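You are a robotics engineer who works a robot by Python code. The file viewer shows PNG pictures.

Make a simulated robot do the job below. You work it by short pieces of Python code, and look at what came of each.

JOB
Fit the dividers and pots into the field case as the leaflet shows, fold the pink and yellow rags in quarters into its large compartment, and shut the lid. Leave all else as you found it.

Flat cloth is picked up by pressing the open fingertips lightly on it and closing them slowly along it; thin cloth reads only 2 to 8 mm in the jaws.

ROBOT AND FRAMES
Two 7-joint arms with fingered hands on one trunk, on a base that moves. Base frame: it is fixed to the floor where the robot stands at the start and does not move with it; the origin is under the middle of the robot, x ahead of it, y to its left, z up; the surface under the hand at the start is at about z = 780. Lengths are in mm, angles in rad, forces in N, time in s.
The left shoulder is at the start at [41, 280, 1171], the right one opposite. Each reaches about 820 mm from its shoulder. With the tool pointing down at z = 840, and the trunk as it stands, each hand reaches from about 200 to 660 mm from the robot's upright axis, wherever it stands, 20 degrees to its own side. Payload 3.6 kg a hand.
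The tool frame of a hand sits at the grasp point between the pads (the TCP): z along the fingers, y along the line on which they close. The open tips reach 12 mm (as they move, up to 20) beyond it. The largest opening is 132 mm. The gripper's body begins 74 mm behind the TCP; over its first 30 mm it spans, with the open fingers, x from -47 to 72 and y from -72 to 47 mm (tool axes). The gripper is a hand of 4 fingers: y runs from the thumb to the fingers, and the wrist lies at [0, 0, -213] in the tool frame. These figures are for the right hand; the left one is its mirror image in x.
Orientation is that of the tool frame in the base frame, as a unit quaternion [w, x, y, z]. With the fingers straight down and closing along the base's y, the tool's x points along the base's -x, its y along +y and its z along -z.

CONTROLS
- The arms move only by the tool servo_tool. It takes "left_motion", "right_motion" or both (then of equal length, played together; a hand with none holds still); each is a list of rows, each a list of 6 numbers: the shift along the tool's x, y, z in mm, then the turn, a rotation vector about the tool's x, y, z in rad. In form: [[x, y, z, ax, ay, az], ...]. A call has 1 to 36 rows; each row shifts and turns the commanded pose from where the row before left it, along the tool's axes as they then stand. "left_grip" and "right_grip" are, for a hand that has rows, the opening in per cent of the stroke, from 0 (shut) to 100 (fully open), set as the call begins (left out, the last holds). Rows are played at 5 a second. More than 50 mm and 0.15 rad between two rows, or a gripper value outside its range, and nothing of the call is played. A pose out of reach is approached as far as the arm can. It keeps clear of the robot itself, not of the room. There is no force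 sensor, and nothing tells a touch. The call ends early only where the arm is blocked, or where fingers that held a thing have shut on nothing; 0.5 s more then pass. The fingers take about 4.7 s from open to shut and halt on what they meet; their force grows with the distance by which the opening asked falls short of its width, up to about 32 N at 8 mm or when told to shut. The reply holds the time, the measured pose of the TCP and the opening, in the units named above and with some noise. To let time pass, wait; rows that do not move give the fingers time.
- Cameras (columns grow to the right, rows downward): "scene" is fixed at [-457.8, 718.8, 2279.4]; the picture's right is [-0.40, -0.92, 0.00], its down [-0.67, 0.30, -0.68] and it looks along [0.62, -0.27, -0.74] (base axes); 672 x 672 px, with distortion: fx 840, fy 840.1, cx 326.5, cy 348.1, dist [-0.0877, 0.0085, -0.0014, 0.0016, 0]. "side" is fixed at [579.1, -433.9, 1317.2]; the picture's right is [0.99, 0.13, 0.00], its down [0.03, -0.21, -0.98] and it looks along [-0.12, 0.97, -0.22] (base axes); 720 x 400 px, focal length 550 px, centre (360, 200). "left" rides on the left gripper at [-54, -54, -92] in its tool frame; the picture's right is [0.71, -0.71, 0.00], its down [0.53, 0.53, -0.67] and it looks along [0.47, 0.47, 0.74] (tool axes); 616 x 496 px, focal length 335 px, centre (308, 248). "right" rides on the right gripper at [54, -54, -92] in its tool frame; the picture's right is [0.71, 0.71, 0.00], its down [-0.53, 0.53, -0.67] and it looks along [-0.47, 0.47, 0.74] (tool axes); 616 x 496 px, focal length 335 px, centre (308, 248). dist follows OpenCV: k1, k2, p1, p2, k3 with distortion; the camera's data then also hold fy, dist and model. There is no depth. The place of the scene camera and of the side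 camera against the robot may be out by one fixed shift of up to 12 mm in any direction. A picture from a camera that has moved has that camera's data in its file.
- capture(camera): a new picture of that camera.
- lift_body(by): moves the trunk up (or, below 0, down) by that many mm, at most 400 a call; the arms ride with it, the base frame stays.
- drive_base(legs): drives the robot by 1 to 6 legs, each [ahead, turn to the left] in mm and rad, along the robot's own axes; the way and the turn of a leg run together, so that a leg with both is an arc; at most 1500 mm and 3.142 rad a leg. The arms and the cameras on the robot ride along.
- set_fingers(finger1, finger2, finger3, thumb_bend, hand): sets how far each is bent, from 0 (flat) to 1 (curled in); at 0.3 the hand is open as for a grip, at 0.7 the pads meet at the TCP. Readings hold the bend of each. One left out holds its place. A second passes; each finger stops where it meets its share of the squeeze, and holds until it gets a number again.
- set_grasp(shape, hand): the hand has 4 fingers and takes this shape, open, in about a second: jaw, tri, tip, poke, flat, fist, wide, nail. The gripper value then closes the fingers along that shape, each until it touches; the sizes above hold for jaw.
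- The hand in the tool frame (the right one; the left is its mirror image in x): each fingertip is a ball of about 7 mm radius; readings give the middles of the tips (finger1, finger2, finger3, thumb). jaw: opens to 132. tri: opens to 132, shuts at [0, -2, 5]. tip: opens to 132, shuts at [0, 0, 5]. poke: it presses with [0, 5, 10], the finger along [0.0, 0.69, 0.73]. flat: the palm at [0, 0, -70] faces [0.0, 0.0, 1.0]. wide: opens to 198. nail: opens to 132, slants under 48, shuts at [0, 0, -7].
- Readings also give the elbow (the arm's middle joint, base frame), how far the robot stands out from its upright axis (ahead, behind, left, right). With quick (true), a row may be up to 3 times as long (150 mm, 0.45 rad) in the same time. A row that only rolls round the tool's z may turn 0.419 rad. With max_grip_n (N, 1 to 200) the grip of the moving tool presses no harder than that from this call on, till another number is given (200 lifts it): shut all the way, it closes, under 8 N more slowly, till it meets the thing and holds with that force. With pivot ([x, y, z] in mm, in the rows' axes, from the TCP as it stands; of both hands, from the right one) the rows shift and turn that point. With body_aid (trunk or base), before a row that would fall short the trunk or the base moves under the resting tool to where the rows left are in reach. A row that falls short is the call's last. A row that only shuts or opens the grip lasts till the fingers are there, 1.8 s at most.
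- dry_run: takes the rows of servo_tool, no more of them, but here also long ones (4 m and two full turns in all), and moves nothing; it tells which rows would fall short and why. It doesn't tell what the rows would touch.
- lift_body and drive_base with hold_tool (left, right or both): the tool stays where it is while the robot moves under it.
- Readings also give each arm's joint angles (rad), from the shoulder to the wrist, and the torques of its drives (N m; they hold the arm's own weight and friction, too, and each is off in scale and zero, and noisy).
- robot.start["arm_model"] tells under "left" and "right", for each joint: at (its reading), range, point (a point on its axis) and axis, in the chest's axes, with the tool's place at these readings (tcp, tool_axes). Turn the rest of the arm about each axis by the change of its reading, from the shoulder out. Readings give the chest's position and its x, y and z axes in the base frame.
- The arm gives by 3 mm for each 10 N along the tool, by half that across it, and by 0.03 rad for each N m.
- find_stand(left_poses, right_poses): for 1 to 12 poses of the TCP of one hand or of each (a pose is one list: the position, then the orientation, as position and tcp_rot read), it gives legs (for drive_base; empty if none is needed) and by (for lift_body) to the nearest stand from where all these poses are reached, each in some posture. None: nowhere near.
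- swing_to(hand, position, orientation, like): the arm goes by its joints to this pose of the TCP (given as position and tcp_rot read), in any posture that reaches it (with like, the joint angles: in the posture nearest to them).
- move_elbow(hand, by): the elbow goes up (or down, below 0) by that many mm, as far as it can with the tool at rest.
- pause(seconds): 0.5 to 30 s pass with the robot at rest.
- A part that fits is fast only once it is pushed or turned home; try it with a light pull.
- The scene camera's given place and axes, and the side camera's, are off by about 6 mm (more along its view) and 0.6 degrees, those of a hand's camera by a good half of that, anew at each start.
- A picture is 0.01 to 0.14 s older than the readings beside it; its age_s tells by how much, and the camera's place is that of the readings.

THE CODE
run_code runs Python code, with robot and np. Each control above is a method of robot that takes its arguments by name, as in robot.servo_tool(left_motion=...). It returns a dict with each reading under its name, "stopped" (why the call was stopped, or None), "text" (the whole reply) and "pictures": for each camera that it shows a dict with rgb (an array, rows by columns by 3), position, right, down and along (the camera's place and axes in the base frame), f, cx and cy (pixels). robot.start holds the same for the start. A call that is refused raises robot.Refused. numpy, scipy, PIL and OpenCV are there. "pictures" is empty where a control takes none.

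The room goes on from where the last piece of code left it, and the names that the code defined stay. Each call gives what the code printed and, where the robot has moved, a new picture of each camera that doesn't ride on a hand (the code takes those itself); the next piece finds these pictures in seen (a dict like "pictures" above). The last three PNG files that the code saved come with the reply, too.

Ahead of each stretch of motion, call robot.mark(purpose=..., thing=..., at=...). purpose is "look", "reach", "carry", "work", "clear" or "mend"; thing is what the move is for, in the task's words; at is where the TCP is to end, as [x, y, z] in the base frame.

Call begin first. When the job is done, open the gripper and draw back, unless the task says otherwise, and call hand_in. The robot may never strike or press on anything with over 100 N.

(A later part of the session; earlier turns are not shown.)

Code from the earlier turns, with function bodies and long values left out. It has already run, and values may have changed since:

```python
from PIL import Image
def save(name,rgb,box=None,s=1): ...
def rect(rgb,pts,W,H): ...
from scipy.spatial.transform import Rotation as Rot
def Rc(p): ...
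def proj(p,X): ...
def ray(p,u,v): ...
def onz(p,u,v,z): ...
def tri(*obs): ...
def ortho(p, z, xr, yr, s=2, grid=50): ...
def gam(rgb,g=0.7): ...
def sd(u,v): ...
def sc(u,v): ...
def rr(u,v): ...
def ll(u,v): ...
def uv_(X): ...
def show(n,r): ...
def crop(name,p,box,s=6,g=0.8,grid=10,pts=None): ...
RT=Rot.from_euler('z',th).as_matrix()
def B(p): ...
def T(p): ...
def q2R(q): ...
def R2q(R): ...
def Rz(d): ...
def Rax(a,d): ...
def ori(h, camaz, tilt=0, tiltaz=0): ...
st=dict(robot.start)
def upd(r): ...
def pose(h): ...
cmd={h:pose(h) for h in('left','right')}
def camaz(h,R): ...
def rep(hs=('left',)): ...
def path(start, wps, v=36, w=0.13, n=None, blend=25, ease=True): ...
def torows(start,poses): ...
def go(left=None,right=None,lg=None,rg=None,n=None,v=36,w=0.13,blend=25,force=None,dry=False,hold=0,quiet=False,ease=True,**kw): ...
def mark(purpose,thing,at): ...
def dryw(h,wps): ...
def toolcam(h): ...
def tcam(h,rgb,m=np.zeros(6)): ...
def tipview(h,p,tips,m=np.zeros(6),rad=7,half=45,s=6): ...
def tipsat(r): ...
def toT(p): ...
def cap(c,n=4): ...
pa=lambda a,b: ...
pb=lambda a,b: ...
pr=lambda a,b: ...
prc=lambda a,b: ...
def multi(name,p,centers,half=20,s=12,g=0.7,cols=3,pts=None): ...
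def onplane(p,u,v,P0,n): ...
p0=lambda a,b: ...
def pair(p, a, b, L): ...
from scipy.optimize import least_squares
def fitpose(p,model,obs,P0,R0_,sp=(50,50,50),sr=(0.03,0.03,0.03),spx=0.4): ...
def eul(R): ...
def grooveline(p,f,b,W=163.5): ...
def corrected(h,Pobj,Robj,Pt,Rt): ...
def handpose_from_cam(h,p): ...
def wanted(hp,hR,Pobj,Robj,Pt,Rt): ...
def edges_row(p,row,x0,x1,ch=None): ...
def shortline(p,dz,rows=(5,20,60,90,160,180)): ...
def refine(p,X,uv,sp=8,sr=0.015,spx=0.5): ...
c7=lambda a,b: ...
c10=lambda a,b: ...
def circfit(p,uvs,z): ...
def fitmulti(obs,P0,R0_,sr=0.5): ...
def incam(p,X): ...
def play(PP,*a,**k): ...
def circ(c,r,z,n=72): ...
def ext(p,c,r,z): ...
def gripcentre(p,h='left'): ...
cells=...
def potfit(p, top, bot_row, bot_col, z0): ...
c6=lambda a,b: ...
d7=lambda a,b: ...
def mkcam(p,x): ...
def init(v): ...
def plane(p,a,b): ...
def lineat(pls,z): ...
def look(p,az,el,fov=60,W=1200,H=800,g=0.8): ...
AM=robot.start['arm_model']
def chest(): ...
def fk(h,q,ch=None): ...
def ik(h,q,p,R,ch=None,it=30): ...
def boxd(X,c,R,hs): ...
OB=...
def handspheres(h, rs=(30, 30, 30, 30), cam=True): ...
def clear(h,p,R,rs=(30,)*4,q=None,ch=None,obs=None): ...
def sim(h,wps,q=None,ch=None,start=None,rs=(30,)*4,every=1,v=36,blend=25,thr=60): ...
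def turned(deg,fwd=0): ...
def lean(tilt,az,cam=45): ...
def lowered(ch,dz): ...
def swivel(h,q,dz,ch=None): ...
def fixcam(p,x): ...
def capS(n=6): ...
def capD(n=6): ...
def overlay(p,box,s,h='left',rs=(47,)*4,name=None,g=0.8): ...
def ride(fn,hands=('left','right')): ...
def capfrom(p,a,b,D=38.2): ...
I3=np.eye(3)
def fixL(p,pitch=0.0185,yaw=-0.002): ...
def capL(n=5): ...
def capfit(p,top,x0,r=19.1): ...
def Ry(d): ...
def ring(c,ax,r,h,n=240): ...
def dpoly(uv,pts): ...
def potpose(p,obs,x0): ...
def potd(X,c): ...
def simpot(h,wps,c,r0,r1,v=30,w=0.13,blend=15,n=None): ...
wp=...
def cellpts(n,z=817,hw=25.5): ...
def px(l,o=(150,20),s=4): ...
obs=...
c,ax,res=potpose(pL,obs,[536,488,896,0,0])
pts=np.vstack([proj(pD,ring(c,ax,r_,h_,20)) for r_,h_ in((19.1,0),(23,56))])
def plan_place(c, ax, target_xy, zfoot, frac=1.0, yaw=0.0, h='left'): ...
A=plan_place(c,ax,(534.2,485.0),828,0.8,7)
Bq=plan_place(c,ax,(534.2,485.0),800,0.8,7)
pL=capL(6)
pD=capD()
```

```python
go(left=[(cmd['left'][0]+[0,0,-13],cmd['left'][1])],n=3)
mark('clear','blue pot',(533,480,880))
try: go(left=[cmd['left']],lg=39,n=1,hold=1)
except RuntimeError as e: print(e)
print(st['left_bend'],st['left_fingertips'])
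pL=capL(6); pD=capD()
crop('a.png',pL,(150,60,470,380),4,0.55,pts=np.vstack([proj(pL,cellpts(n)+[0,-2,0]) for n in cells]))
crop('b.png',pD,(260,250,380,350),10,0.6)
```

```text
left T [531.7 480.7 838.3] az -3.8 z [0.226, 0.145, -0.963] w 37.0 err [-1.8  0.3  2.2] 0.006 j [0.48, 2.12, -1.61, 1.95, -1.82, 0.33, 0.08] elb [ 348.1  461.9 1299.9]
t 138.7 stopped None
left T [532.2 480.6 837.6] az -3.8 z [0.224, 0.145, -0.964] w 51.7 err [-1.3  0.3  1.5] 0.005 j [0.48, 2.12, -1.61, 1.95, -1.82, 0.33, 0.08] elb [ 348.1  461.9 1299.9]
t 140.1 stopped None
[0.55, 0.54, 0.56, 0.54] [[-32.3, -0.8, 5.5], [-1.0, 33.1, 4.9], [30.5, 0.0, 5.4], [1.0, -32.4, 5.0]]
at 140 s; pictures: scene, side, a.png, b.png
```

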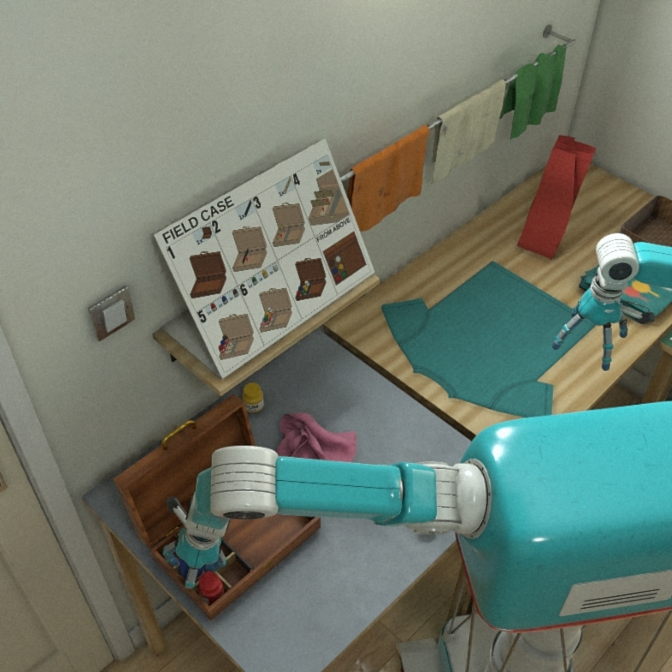

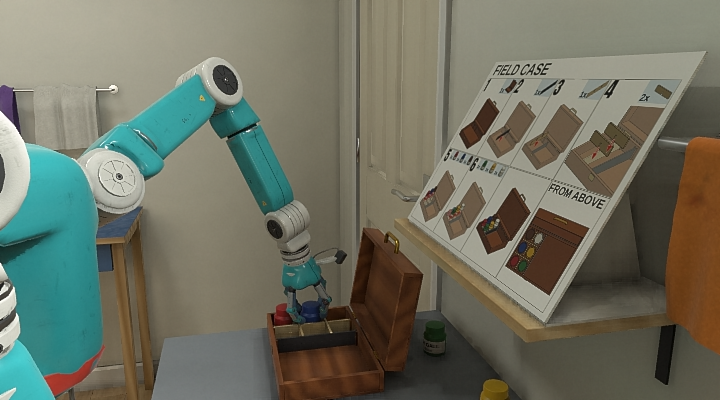

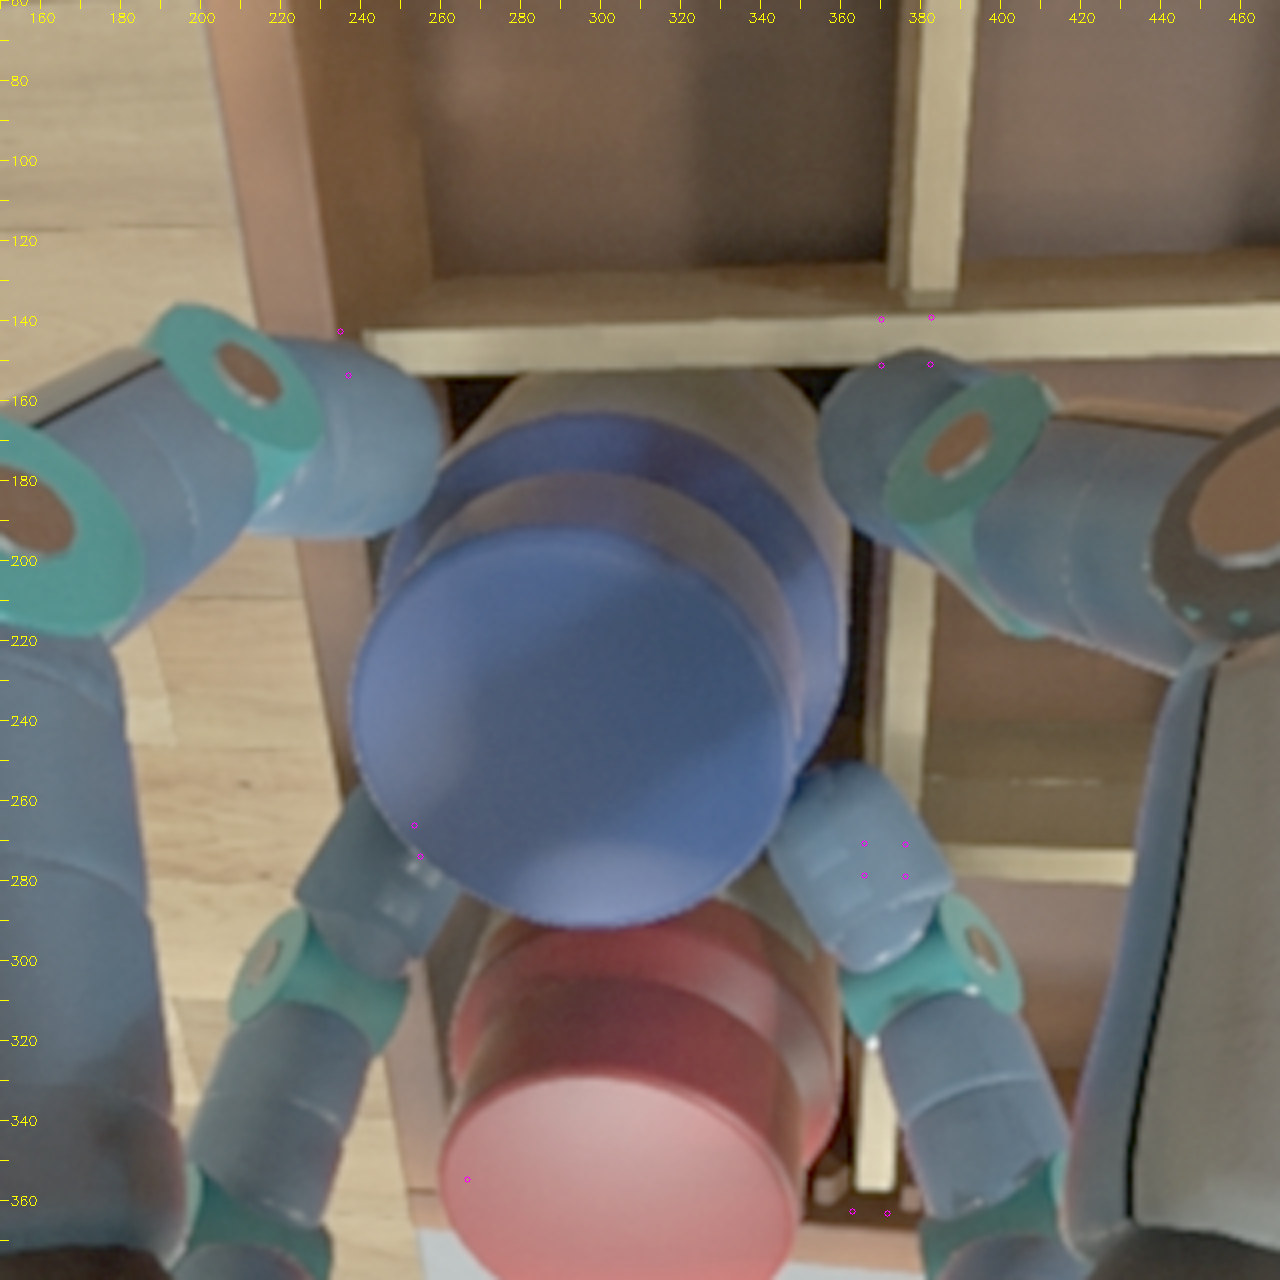

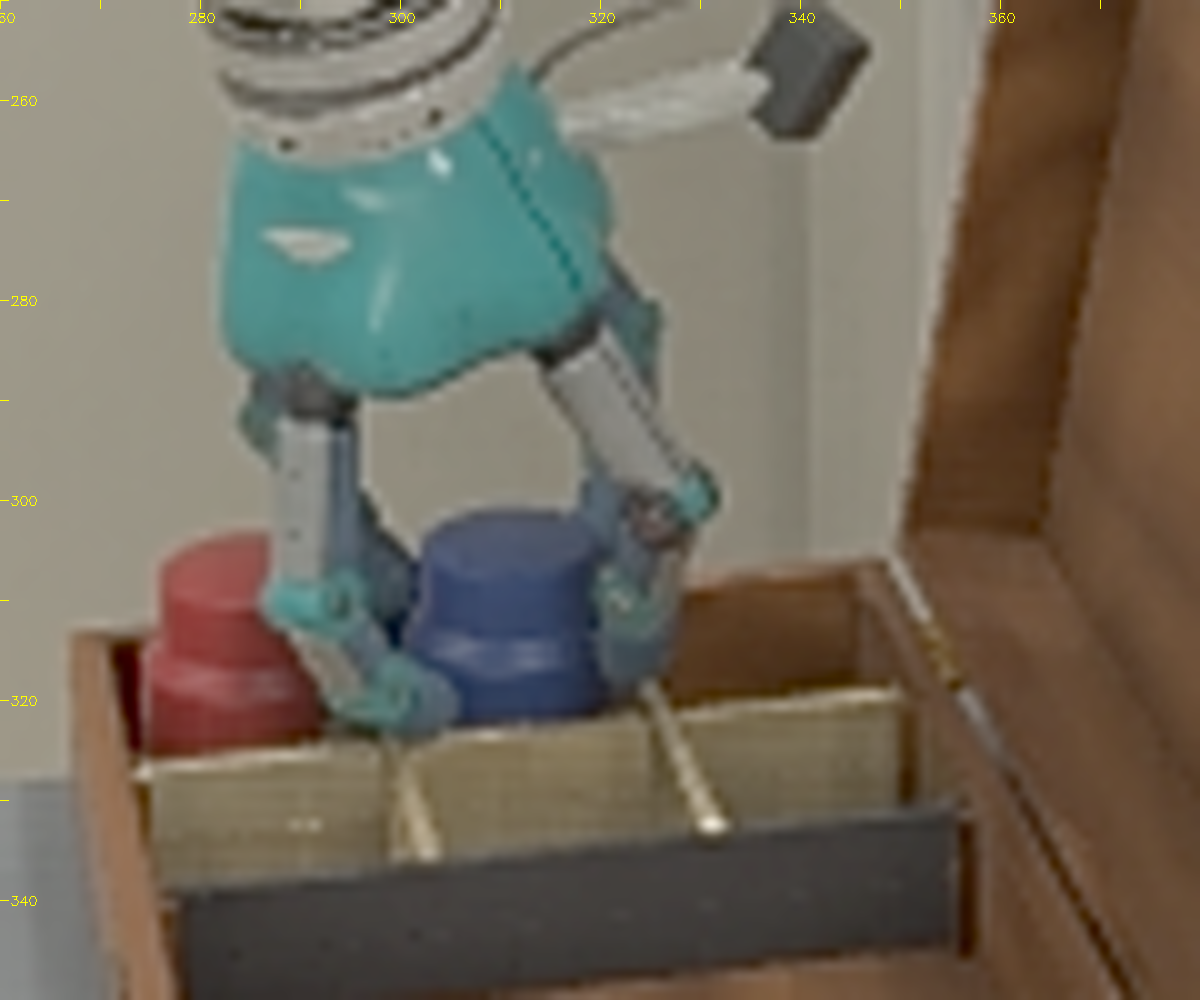

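```python
def stand(u,v,hd):
    cp,cR=chest(); b=st['robot x, y, heading']; o=T(np.r_[b[:2],0]); h0=np.degrees(b[2])-20; Rr=Rz(hd-h0); o2=np.array([u,v,0.])
    return (o2+Rr@(cp-o),Rr@cR),lambda P:(o2+Rr@(np.asarray(P[0])-o),Rr@P[1])
OB['bpot']=(np.array([721,476,807.3]),I3,np.array([21,21,28.3]))
OB['gpot']=(np.array([770,361,807.3]),I3,np.array([21,21,28.3]))
ch,f=stand(14,187,-35)
qn=np.array([1.3,1.2,-1.4,1.5,-1.8,1.5,0.])
for ca in (-90,90):
    Rb=ori('left',ca,10,180); Pb=np.array([722,476,833.])
    for seed7 in (-2,0,2):
        q,e=ik('left',np.r_[qn[:6],seed7],Pb,Rb,ch,it=80)
        print(ca,e.round(3),q.round(2).tolist(),fk('left',q,ch)[2][3].round(),{k:x for k,x in clear('left',Pb,Rb,(34,)*4,q,ch).items() if x[0]<40})
r=robot.find_stand(left_poses=[list(B(Pb))+list(R2q(RT@Rb))]); print(r['text'])
```

```text
-90 0.0 [0.94, 1.31, -1.31, 0.83, -1.26, 1.37, -2.09] [ 491.  524. 1140.] {'lid': (10, 'hand48'), 'table': (38, 'hand0'), 'bpot': (-3, 'hand18')}
-90 0.0 [0.95, 1.31, -1.34, 0.83, -1.23, 1.36, -2.09] [ 491.  523. 1142.] {'lid': (10, 'hand48'), 'table': (38, 'hand0'), 'bpot': (-3, 'hand18')}
-90 0.66 [0.83, 1.06, 0.66, 0.03, -2.86, 1.52, 3.0] [ 494.  506. 1114.] {'lid': (10, 'hand48'), 'table': (38, 'hand0'), 'bpot': (-3, 'hand18')}
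90 0.268 [0.95, 1.0, -2.57, 0.03, -2.86, -1.5, -2.64] [ 491.  473. 1067.] {'lid': (-9, 'fore54'), 'table': (38, 'hand18'), 'bpot': (-3, 'hand0')}
90 0.0 [0.92, 1.3, -1.27, 0.83, -1.28, 1.38, 1.05] [ 490.  525. 1138.] {'lid': (10, 'hand44'), 'table': (38, 'hand18'), 'bpot': (-3, 'hand0')}
90 0.0 [0.95, 1.31, -1.34, 0.83, -1.23, 1.36, 1.05] [ 491.  523. 1142.] {'lid': (10, 'hand44'), 'table': (38, 'hand18'), 'bpot': (-3, 'hand0')}
legs: [[0.0, -1.571], [-225.0, 0.0], [0.0, 1.571]]
by: 0.0
at 140 s; pictures: scene, side
```

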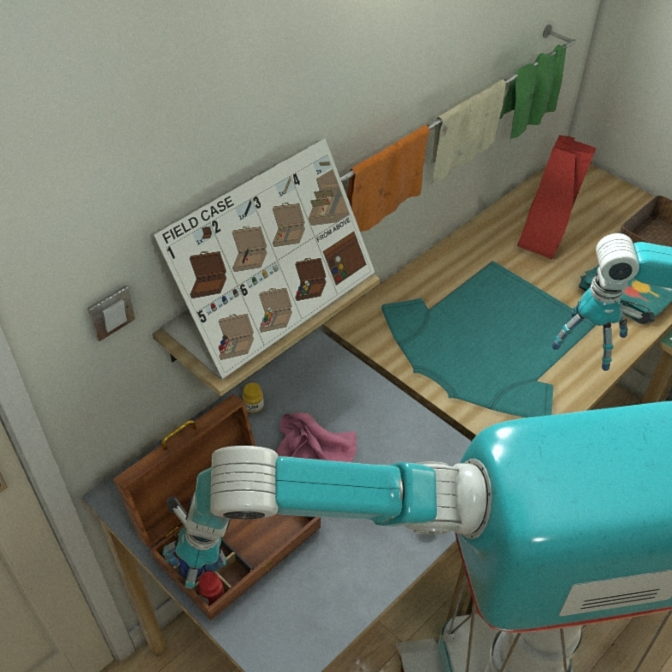

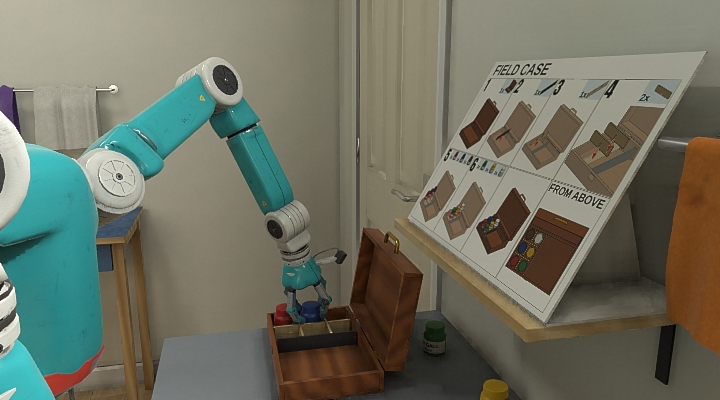

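```python
Ptr=(np.array([530,350,1050.]),ori('left',-90,8,20))
wpA=[(cmd['left'][0]+[0,0,50],cmd['left'][1]),((525,440,960),ori('left',-40,12,25)),Ptr]
q=sim('left',wpA,rs=(32,)*4,every=2,thr=25)
print('after move',f(Ptr)[0])
Rb=ori('left',-90,10,180)
wpB=[((640,490,1060),ori('left',-90,8,0)),((748,478,1045),ori('left',-90,0,0)),((744,477,950),ori('left',-90,4,180)),((728,476,880),Rb),((722,476,833),Rb)]
q=sim('left',wpB,q,ch,f(Ptr),rs=(36,)*4,every=1,thr=30)
```

```text
0 [533. 480. 853.] elb [ 341.  460. 1309.] q [0.48, 2.16, -1.59, 1.96, -1.71, 0.34, -0.02] e0.000 {'case': (11, 'hand18')}
2 [532. 473. 900.] elb [ 314.  455. 1339.] q [0.52, 2.29, -1.54, 2.02, -1.48, 0.42, -0.37] e0.000 {}
4 [529. 458. 928.] elb [ 294.  454. 1352.] q [0.58, 2.36, -1.52, 2.06, -1.37, 0.51, -0.7] e0.000 {}
6 [526. 442. 956.] elb [ 275.  454. 1361.] q [0.65, 2.42, -1.48, 2.1, -1.29, 0.62, -0.99] e0.000 {}
8 [526. 419. 981.] elb [ 263.  455. 1364.] q [0.71, 2.46, -1.41, 2.13, -1.26, 0.74, -1.22] e0.000 {}
10 [ 528.  394. 1006.] elb [ 256.  456. 1364.] q [0.76, 2.48, -1.32, 2.15, -1.22, 0.86, -1.42] e0.000 {}
12 [ 529.  369. 1031.] elb [ 255.  459. 1362.] q [0.81, 2.47, -1.22, 2.16, -1.18, 0.99, -1.62] e0.000 {}
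14 [ 530.  350. 1050.] elb [ 258.  461. 1358.] q [0.84, 2.45, -1.15, 2.15, -1.16, 1.09, -1.75] e0.000 {}
after move [ 531.8  533.7 1050. ]
0 [ 547.  527. 1051.] elb [ 273.  642. 1352.] q [0.83, 2.4, -1.11, 2.1, -1.16, 1.12, -1.74] e0.000 {}
1 [ 579.  515. 1054.] elb [ 303.  642. 1338.] q [0.82, 2.29, -1.04, 2.0, -1.17, 1.17, -1.73] e0.000 {}
2 [ 610.  502. 1057.] elb [ 333.  640. 1320.] q [0.81, 2.18, -0.97, 1.88, -1.2, 1.24, -1.72] e0.000 {}
3 [ 641.  491. 1059.] elb [ 362.  635. 1298.] q [0.81, 2.06, -0.9, 1.76, -1.24, 1.32, -1.72] e0.000 {}
4 [ 675.  486. 1055.] elb [ 399.  623. 1266.] q [0.83, 1.89, -0.84, 1.56, -1.31, 1.46, -1.76] e0.000 {}
5 [ 708.  482. 1051.] elb [ 434.  601. 1234.] q [0.9, 1.72, -0.8, 1.34, -1.41, 1.61, -1.84] e0.000 {}
6 [ 738.  479. 1043.] elb [ 465.  568. 1212.] q [1.0, 1.56, -0.81, 1.1, -1.52, 1.71, -1.94] e0.000 {}
7 [ 747.  478. 1017.] elb [ 474.  556. 1199.] q [0.99, 1.49, -0.83, 1.02, -1.54, 1.7, -1.98] e0.000 {'lid': (27, 'hand27')}
8 [745. 477. 983.] elb [ 476.  554. 1185.] q [0.94, 1.46, -0.85, 1.0, -1.53, 1.65, -1.98] e0.000 {'lid': (15, 'hand31'), 'handle': (25, 'hand33')}
9 [743. 477. 949.] elb [ 478.  551. 1171.] q [0.89, 1.43, -0.86, 0.98, -1.52, 1.6, -2.0] e0.000 {'lid': (8, 'hand33'), 'handle': (28, 'hand33')}
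10 [736. 477. 916.] elb [ 482.  544. 1155.] q [0.86, 1.37, -0.88, 0.93, -1.52, 1.59, -2.02] e0.000 {'lid': (9, 'hand33')}
11 [729. 476. 883.] elb [ 485.  534. 1137.] q [0.84, 1.31, -0.89, 0.86, -1.51, 1.58, -2.05] e0.000 {'lid': (8, 'hand48')}
12 [724. 476. 850.] elb [ 484.  532. 1122.] q [0.79, 1.28, -0.9, 0.84, -1.51, 1.52, -2.06] e0.000 {'lid': (10, 'hand48'), 'bpot': (2, 'hand0')}
13 [722. 476. 833.] elb [ 483.  530. 1113.] q [0.77, 1.25, -0.91, 0.83, -1.52, 1.49, -2.07] e0.000 {'lid': (10, 'hand48'), 'bpot': (-1, 'hand18')}
at 140 s; pictures: none, as the robot has not moved
```

```python
Ptr=(np.array([560,350,1050.]),ori('left',-90,8,20))
wpA=[(cmd['left'][0]+[0,0,50],cmd['left'][1]),((535,440,960),ori('left',-40,12,25)),Ptr]
go(left=wpA,lg=46,w=0.14)
mark('reach','brown pot',(722,476,833))
b=st['robot x, y, heading']; o=T(np.r_[b[:2],0]); h0=np.degrees(b[2])-20; print(o,h0)
L=(187-o[1])/np.sin(np.radians(-h0)); print(L)
ride(lambda: robot.drive_base(legs=[[-L,0],[0,np.radians(-h0)]]))
b=st['robot x, y, heading']; print(T(np.r_[b[:2],0]),np.degrees(b[2])-20); rep(('left','right'))
pL=capL(); pR=cap('right')
save('l.png',gam(pL['rgb'],0.8),None,2); save('r.png',gam(pR['rgb'],0.8),None,2)
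```

```text
left T [ 558.9  349.1 1051. ] az -89.8 z [0.133, 0.053, -0.99] w 61.4 err [-1.1 -0.9  1. ] 0.005 j [0.86, 2.36, -1.12, 2.06, -1.19, 1.15, -1.74] elb [ 282.1  464.4 1344. ]
t 143.3 stopped None
[ 7.3 10.7  0. ] -35.813635145610725
301.37247474812165
base [-277.1, 69.9, 0.363] stopped None t 147.7
[-236.5  160.5    0. ] 0.7983679632488823
left T [   6.4  762.2 1050.5] az -53.4 z [0.077, 0.123, -0.99] w 61.4 err [-0.3 -1.4  1. ] 0.005 j [0.86, 2.36, -1.13, 2.05, -1.19, 1.15, -1.75] elb [-284.4  690.  1344. ]
right T [ 173.    28.8 1073.1] az -129.8 z [0.006, -0.001, -1.0] w 131.9 err [-1.7  0.1  1.7] 0.008 j [1.58, 0.86, -1.09, 1.87, 1.78, -1.73, -0.28] elb [  89.7 -244.3 1236. ]
t 147.7 stopped None
at 148 s; pictures: scene, side, l.png, r.png
```

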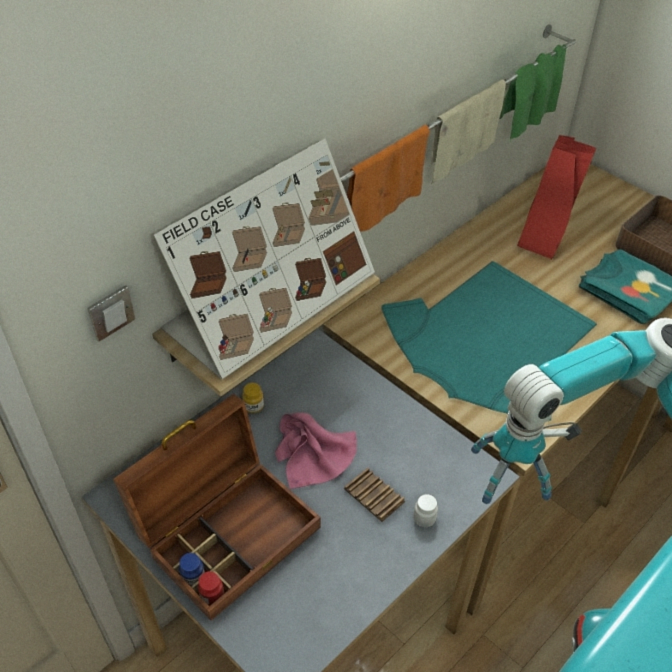

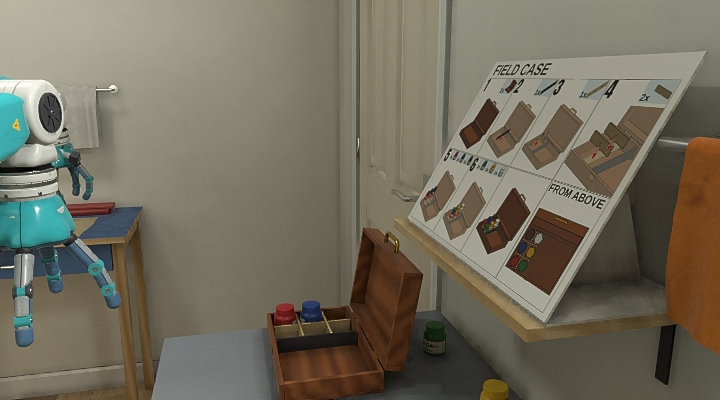

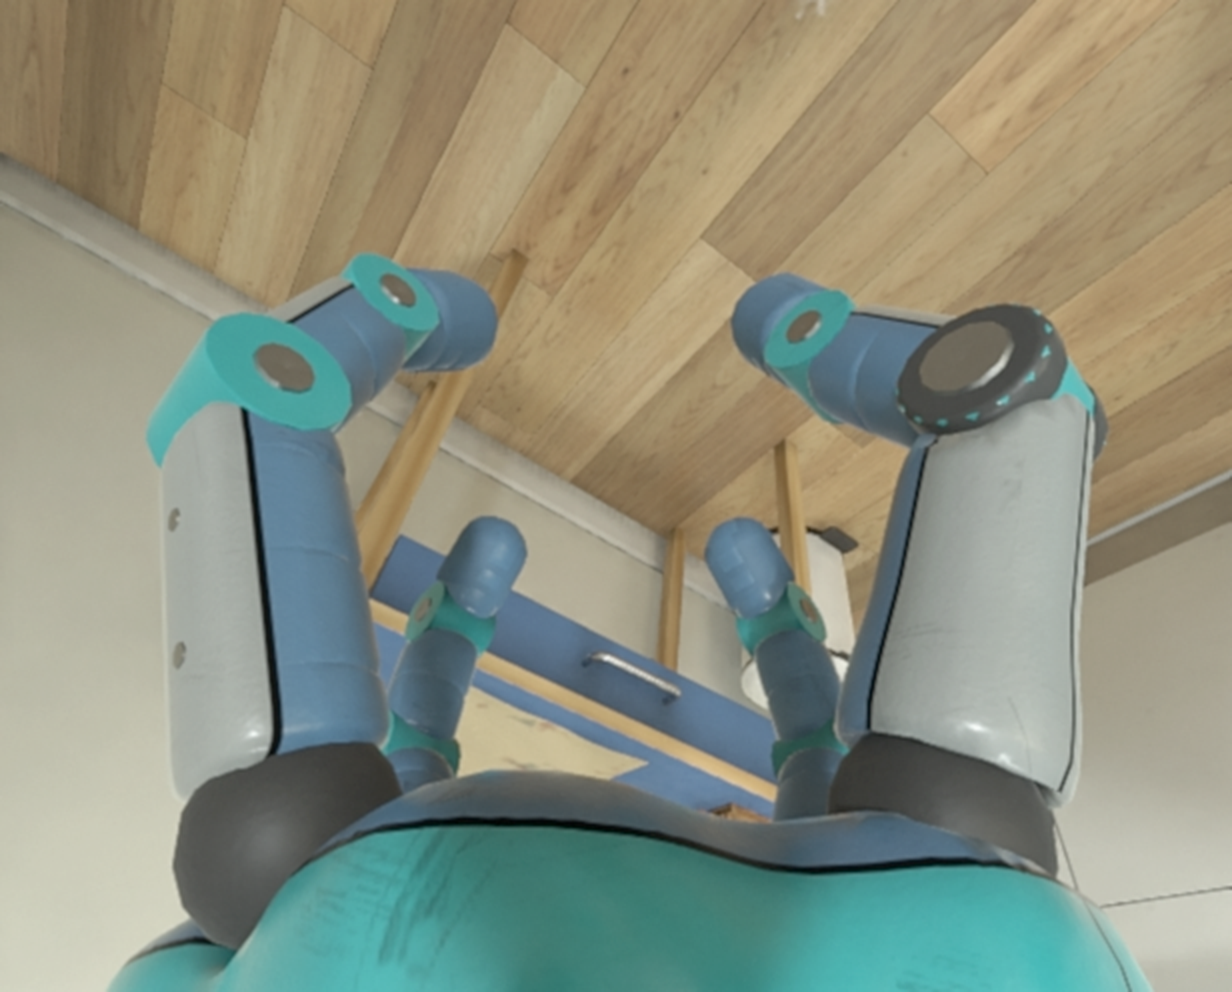

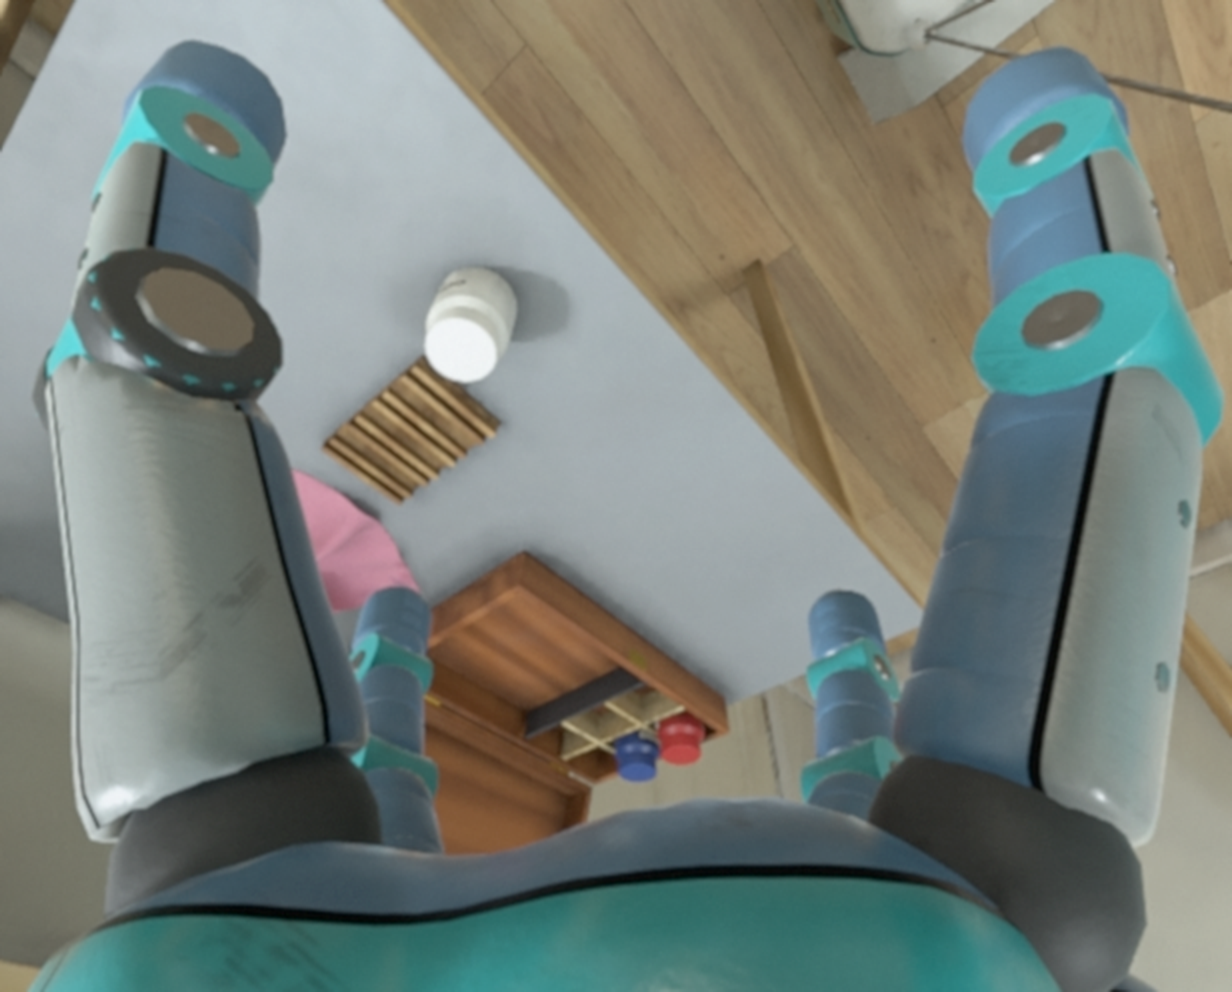

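```python
pL=capL(8); pS=capS(10); pSclear=pS; pLdesk=pL; pRtable=cap('right',6)
im,pv=look(pL,118,-25,55,1300,700,0.9); Image.fromarray(im).save('a.png')
save('b.png',gam(pS['rgb'],0.8),(240,380,400,520),8)
pD=capD(); save('c.png',pD['rgb'],(0,150,180,300),7)
```

```text
at 148 s; pictures: a.png, b.png, c.png
```

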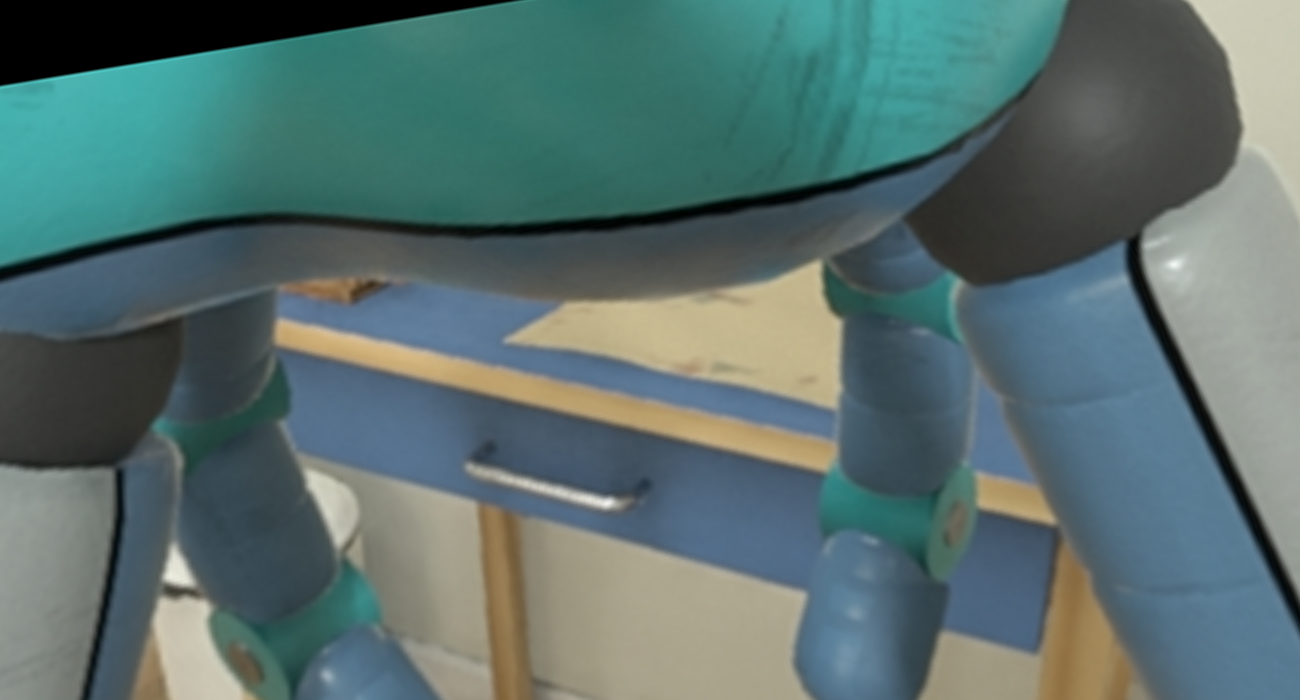

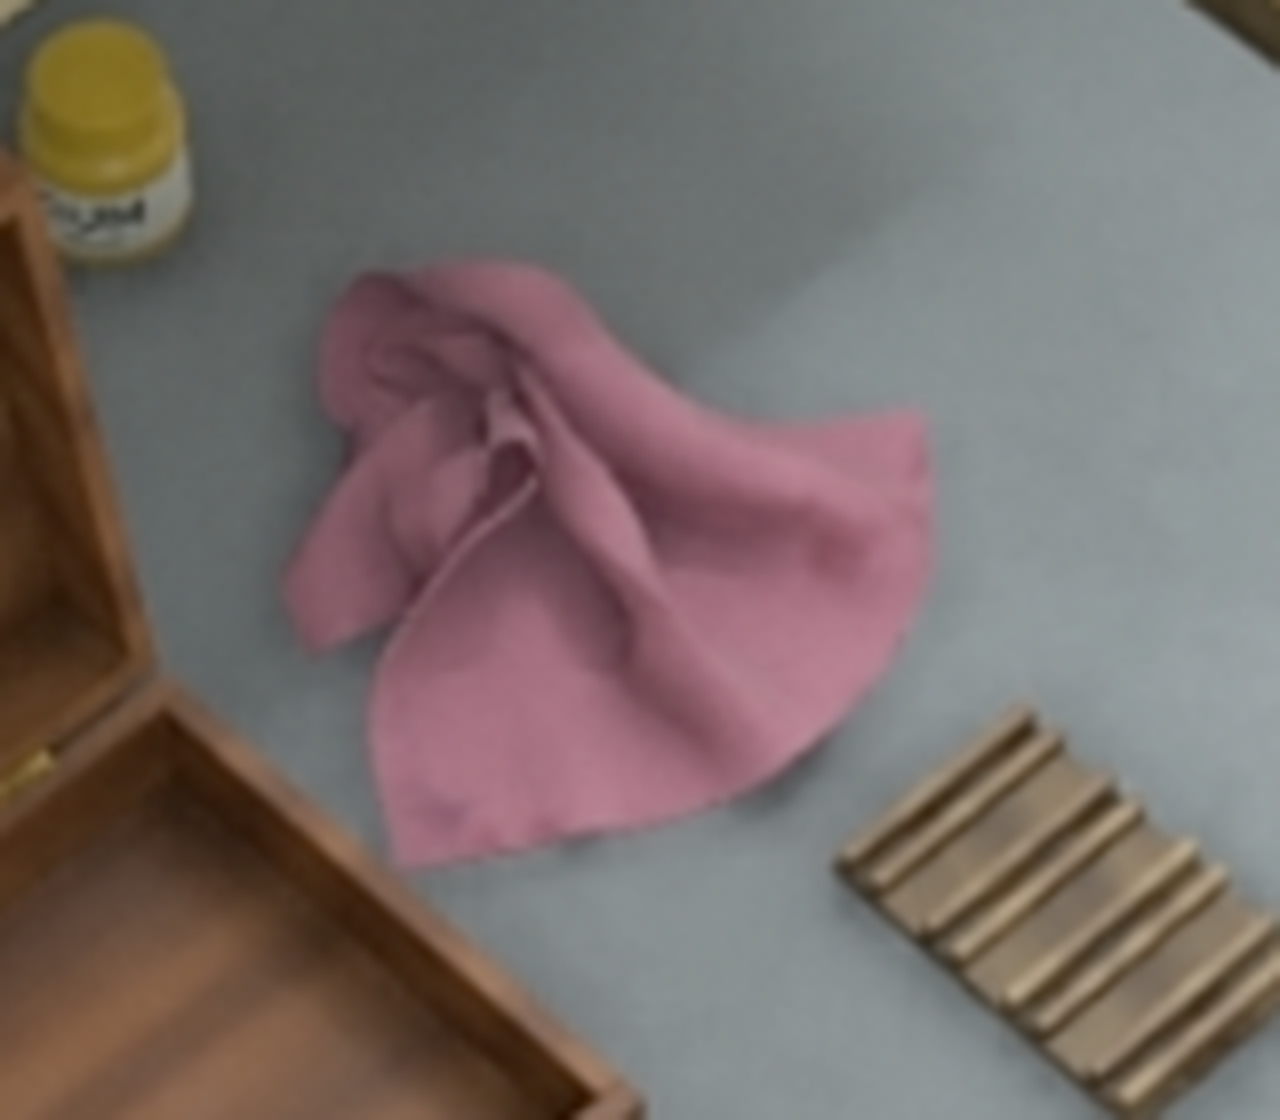

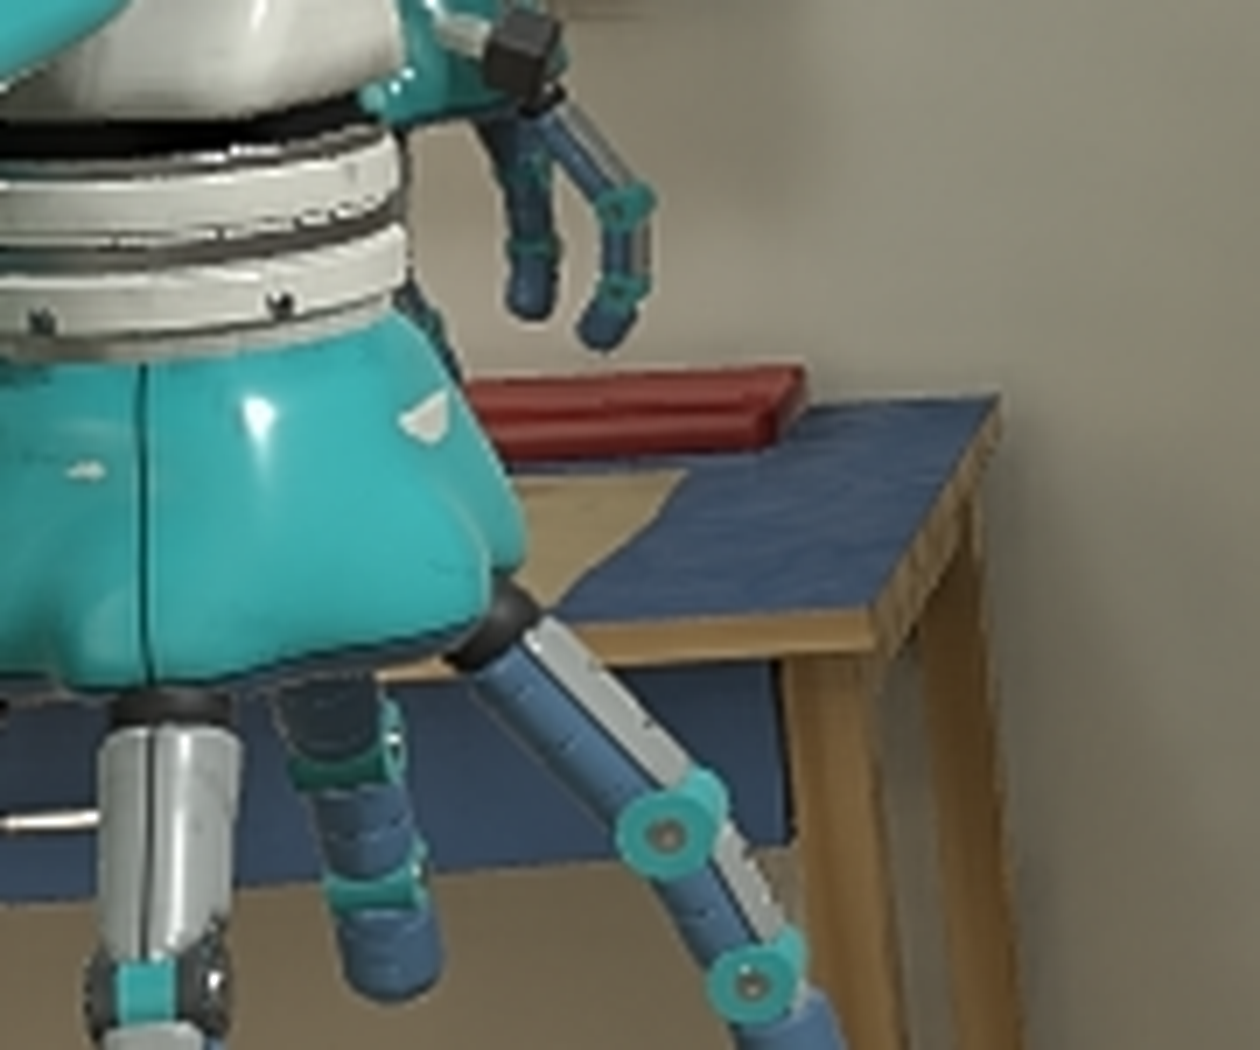

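```python
def aim(h,az,el,camtop=True):
    # fingers toward az, el above the horizon; camera on the upper (or lower) side
    return ori(h,az if camtop else az+180,90+el,az)
Rl=aim('right',-100,0); Pl=np.array([20,-420,1260.])+213*Rl[:,2]; print(Pl)
q=sim('right',[((190,-250,1120),ori('right',-115,35,-80)),(Pl,Rl)],every=3,thr=60)
dryw('right',[((190,-250,1120),ori('right',-115,35,-80)),(Pl,Rl)]);
print(np.array(AM['right']['range']).round(2).tolist())
```

```text
[ -17.  -629.8 1260. ]
0 [ 176.   11. 1074.] elb [  86. -252. 1238.] q [1.58, 0.89, -1.1, 1.87, 1.77, -1.76, -0.33] e0.000 {}
3 [ 181.  -92. 1092.] elb [  55. -296. 1255.] q [1.6, 1.07, -1.14, 1.92, 1.72, -1.93, -0.57] e0.000 {}
6 [ 187. -196. 1111.] elb [  11. -336. 1275.] q [1.65, 1.27, -1.27, 1.97, 1.58, -2.0, -0.87] e0.000 {}
9 [ 167. -292. 1135.] elb [ -44. -363. 1306.] q [1.85, 1.47, -1.57, 2.03, 1.45, -2.01, -1.14] e0.000 {}
12 [ 119. -380. 1168.] elb [-107. -374. 1340.] q [2.37, 1.61, -2.22, 2.08, 1.32, -2.0, -1.38] e0.000 {}
15 [  71. -468. 1200.] elb [-146. -393. 1323.] q [2.6, 1.75, -2.57, 1.99, 0.97, -2.01, -1.72] e0.101 {}
18 [  23. -556. 1233.] elb [-224. -381. 1338.] q [0.6, 2.21, -0.69, 2.05, 0.81, -1.86, -1.93] e0.000 {}
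21 [ -17. -630. 1260.] elb [-243. -359. 1365.] q [0.54, 2.36, -0.91, 1.96, 0.64, -1.6, -1.93] e0.000 {}
right hand would fall short: row 2 (row 2: joint 3, 6 at its end (1 is at the shoulder); short by 255.0 mm and 0.611 rad; another posture of the arm reaches the last pose; with body_aid the robot looks for a place from which the rows are in reach)
right fingertips at the last pose, as now bent (base frame): [[144.0, -612.0, 1312.0], [145.0, -612.0, 1210.0], [245.0, -595.0, 1210.0], [245.0, -595.0, 1313.0]]
[[-1.15, 2.97], [-0.4, 2.57], [-2.57, 2.57], [0.03, 2.51], [-2.86, 2.86], [-2.01, 2.01], [-3.0, 3.0]]
at 148 s; pictures: scene, side
```

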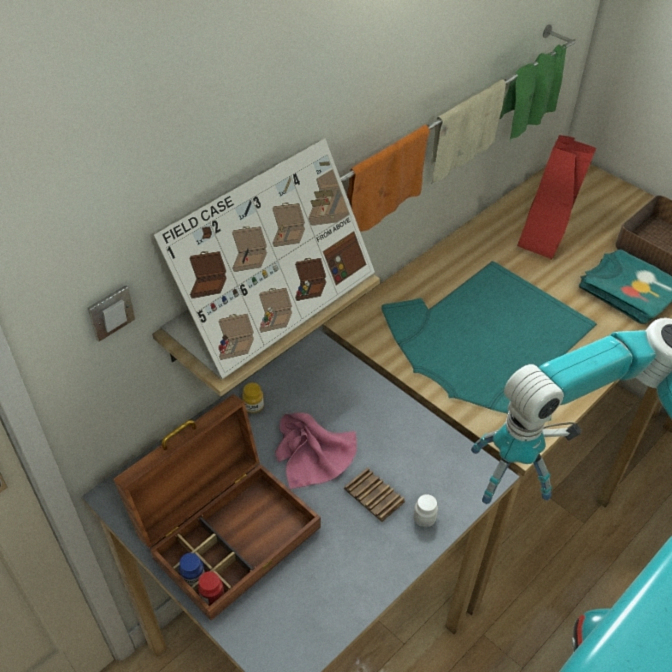

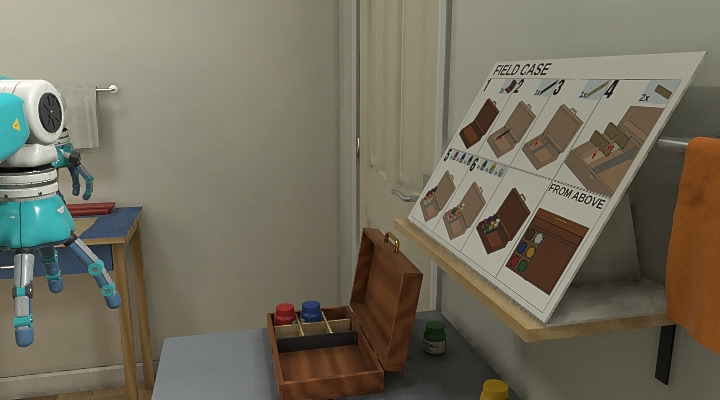

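```python
qr=np.array(st['right_joint angles']); lo,hi=np.array(AM['right']['range']).T
def lookpose(h,Rw,q0,zmin=1080,extra=None):
    lo,hi=np.array(AM[h]['range']).T; best=[]
    rng=np.random.default_rng(0)
    for k in range(12):
        def f(q):
            p,R,P,_=fk(h,q); return np.r_[Rot.from_matrix(R@Rw.T).as_rotvec()*20,(q-q0)*np.array([1.5,1.5,1.2,1.2,.7,.7,.4]),max(0,zmin-p[2])/20]
        s=least_squares(f,np.clip(q0+rng.normal(0,0.8,7)*(k>0),lo+.16,hi-.16),bounds=(lo+.15,hi-.15)); best.append((s.cost,s.x))
    best.sort(key=lambda x:x[0]); return best[0]
for nm,Rw in (('top',aim('right',-112,-3)),('bottom',aim('right',-112,-42,False))):
    cst,q=lookpose('right',Rw,qr); p,R,P,_=fk('right',q); print(nm,round(cst,2),q.round(2).tolist(),'tcp',p.round(),'elb',P[3].round(),'wr',P[5].round())
    for t in np.linspace(0,1,6): print('   ',fk('right',qr+(q-qr)*t)[0].round(),fk('right',qr+(q-qr)*t)[2][3].round())
    globals()['q_'+nm]=q
```

```text
top 1.05 [1.67, 0.31, -1.7, 2.36, 2.71, -1.86, 0.4] tcp [-144.  -77. 1079.] elb [ 120.  -76. 1198.] wr [ -63.  120. 1091.]
    [ 172.   29. 1075.] [  90. -244. 1236.]
    [  86.   43. 1037.] [ 104. -212. 1229.]
    [   3.   30. 1018.] [ 114. -178. 1221.]
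    [ -66.   -1. 1020.] [ 120. -144. 1213.]
    [-115.  -40. 1042.] [ 122. -110. 1206.]
    [-144.  -77. 1079.] [ 120.  -76. 1198.]
bottom 1.02 [1.76, 0.48, -1.26, 2.36, 2.48, -1.86, -2.81] tcp [ -99.  -24. 1080.] elb [ 116. -120. 1252.] wr [ -39.  123. 1222.]
    [ 172.   29. 1075.] [  90. -244. 1236.]
    [ 106.   49. 1066.] [  99. -220. 1239.]
    [  42.   51. 1061.] [ 106. -196. 1242.]
    [ -16.   37. 1061.] [ 112. -171. 1245.]
    [ -64.   10. 1067.] [ 115. -145. 1249.]
    [ -99.  -24. 1080.] [ 116. -120. 1252.]
at 148 s; pictures: none, as the robot has not moved
```

```python
def lookpose(h,Rw,q0,pen):
    lo,hi=np.array(AM[h]['range']).T; best=[]
    rng=np.random.default_rng(0)
    for k in range(16):
        def f(q):
            p,R,P,_=fk(h,q); return np.r_[Rot.from_matrix(R@Rw.T).as_rotvec()*20,(q-q0)*np.array([1.5,1.5,1.2,1.2,.7,.7,.4]),pen(p,P)]
        s=least_squares(f,np.clip(q0+rng.normal(0,0.9,7)*(k>0),lo+.16,hi-.16),bounds=(lo+.15,hi-.15)); best.append((s.cost,s.x))
    best.sort(key=lambda x:x[0]); return best[0]
pen=lambda p,P:np.array([max(0,1100-p[2]),max(0,p[1]+480),max(0,-p[1]-620),max(0,-50-p[0])])/20
for nm,Rw in (('top',aim('right',-108,-3)),('bottom',aim('right',-108,-42,False))):
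    cst,q=lookpose('right',Rw,qr,pen); p,R,P,_=fk('right',q); print(nm,round(cst,2),q.round(2).tolist(),'tcp',p.round(),'elb',P[3].round(),'wr',P[5].round())
    for t in np.linspace(0,1,6): print('   ',fk('right',qr+(q-qr)*t)[0].round(),fk('right',qr+(q-qr)*t)[2][3].round())
    globals()['q_'+nm]=q
```

```text
top 1.56 [1.4, 1.33, -1.77, 1.17, 0.57, -1.86, -1.91] tcp [ 197. -589. 1100.] elb [  -7. -367. 1215.] wr [ 262. -387. 1111.]
    [ 172.   29. 1075.] [  90. -244. 1236.]
    [ 252.  -70. 1041.] [  76. -272. 1230.]
    [ 296. -200. 1020.] [  60. -298. 1224.]
    [ 299. -344. 1021.] [  40. -323. 1220.]
    [ 262. -480. 1048.] [  18. -346. 1217.]
    [ 197. -589. 1100.] [  -7. -367. 1215.]
bottom 1.04 [1.53, 1.36, -1.52, 1.2, 1.07, -1.86, 1.14] tcp [ 231. -501. 1099.] elb [ -10. -362. 1250.] wr [ 279. -351. 1242.]
    [ 172.   29. 1075.] [  90. -244. 1236.]
    [ 239.  -50. 1065.] [  75. -271. 1239.]
    [ 283. -152. 1061.] [  57. -297. 1242.]
    [ 298. -268. 1064.] [  37. -320. 1245.]
    [ 280. -388. 1077.] [  15. -342. 1248.]
    [ 231. -501. 1099.] [ -10. -362. 1250.]
at 148 s; pictures: none, as the robot has not moved
```

```python
def swing(h,P,R,like=None):
    kw={} if like is None else dict(like=[float(x) for x in like])
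    r=upd(robot.swing_to(hand=h,position=[float(x) for x in B(P)],orientation=[float(x) for x in R2q(RT@R)],**kw))
    cmd[h]=(np.array(P,float),R); rep((h,))
    if r['stopped']: print(r['text']); cmd[h]=pose(h)
    return r
Rhome=cmd['right']; qRhome=qr.copy()
p,R,P,_=fk('right',q_bottom)
mark('look','yellow rag',p)
swing('right',p,R,q_bottom)
pR=cap('right',6); pRa=pR
im,pv=look(pR,-108,-15,95,1400,1000,0.8); Image.fromarray(im).save('a.png')
```

```text
right T [ 230.6 -501.1 1099.7] az 71.9 z [-0.229, -0.704, -0.672] w 132.1 err [-0.2  0.   0.6] 0.005 j [1.55, 1.37, -1.54, 1.2, 1.08, -1.86, 1.14] elb [ -10.6 -362.1 1252. ]
t 149.9 stopped None
at 150 s; pictures: scene, side, a.png
```

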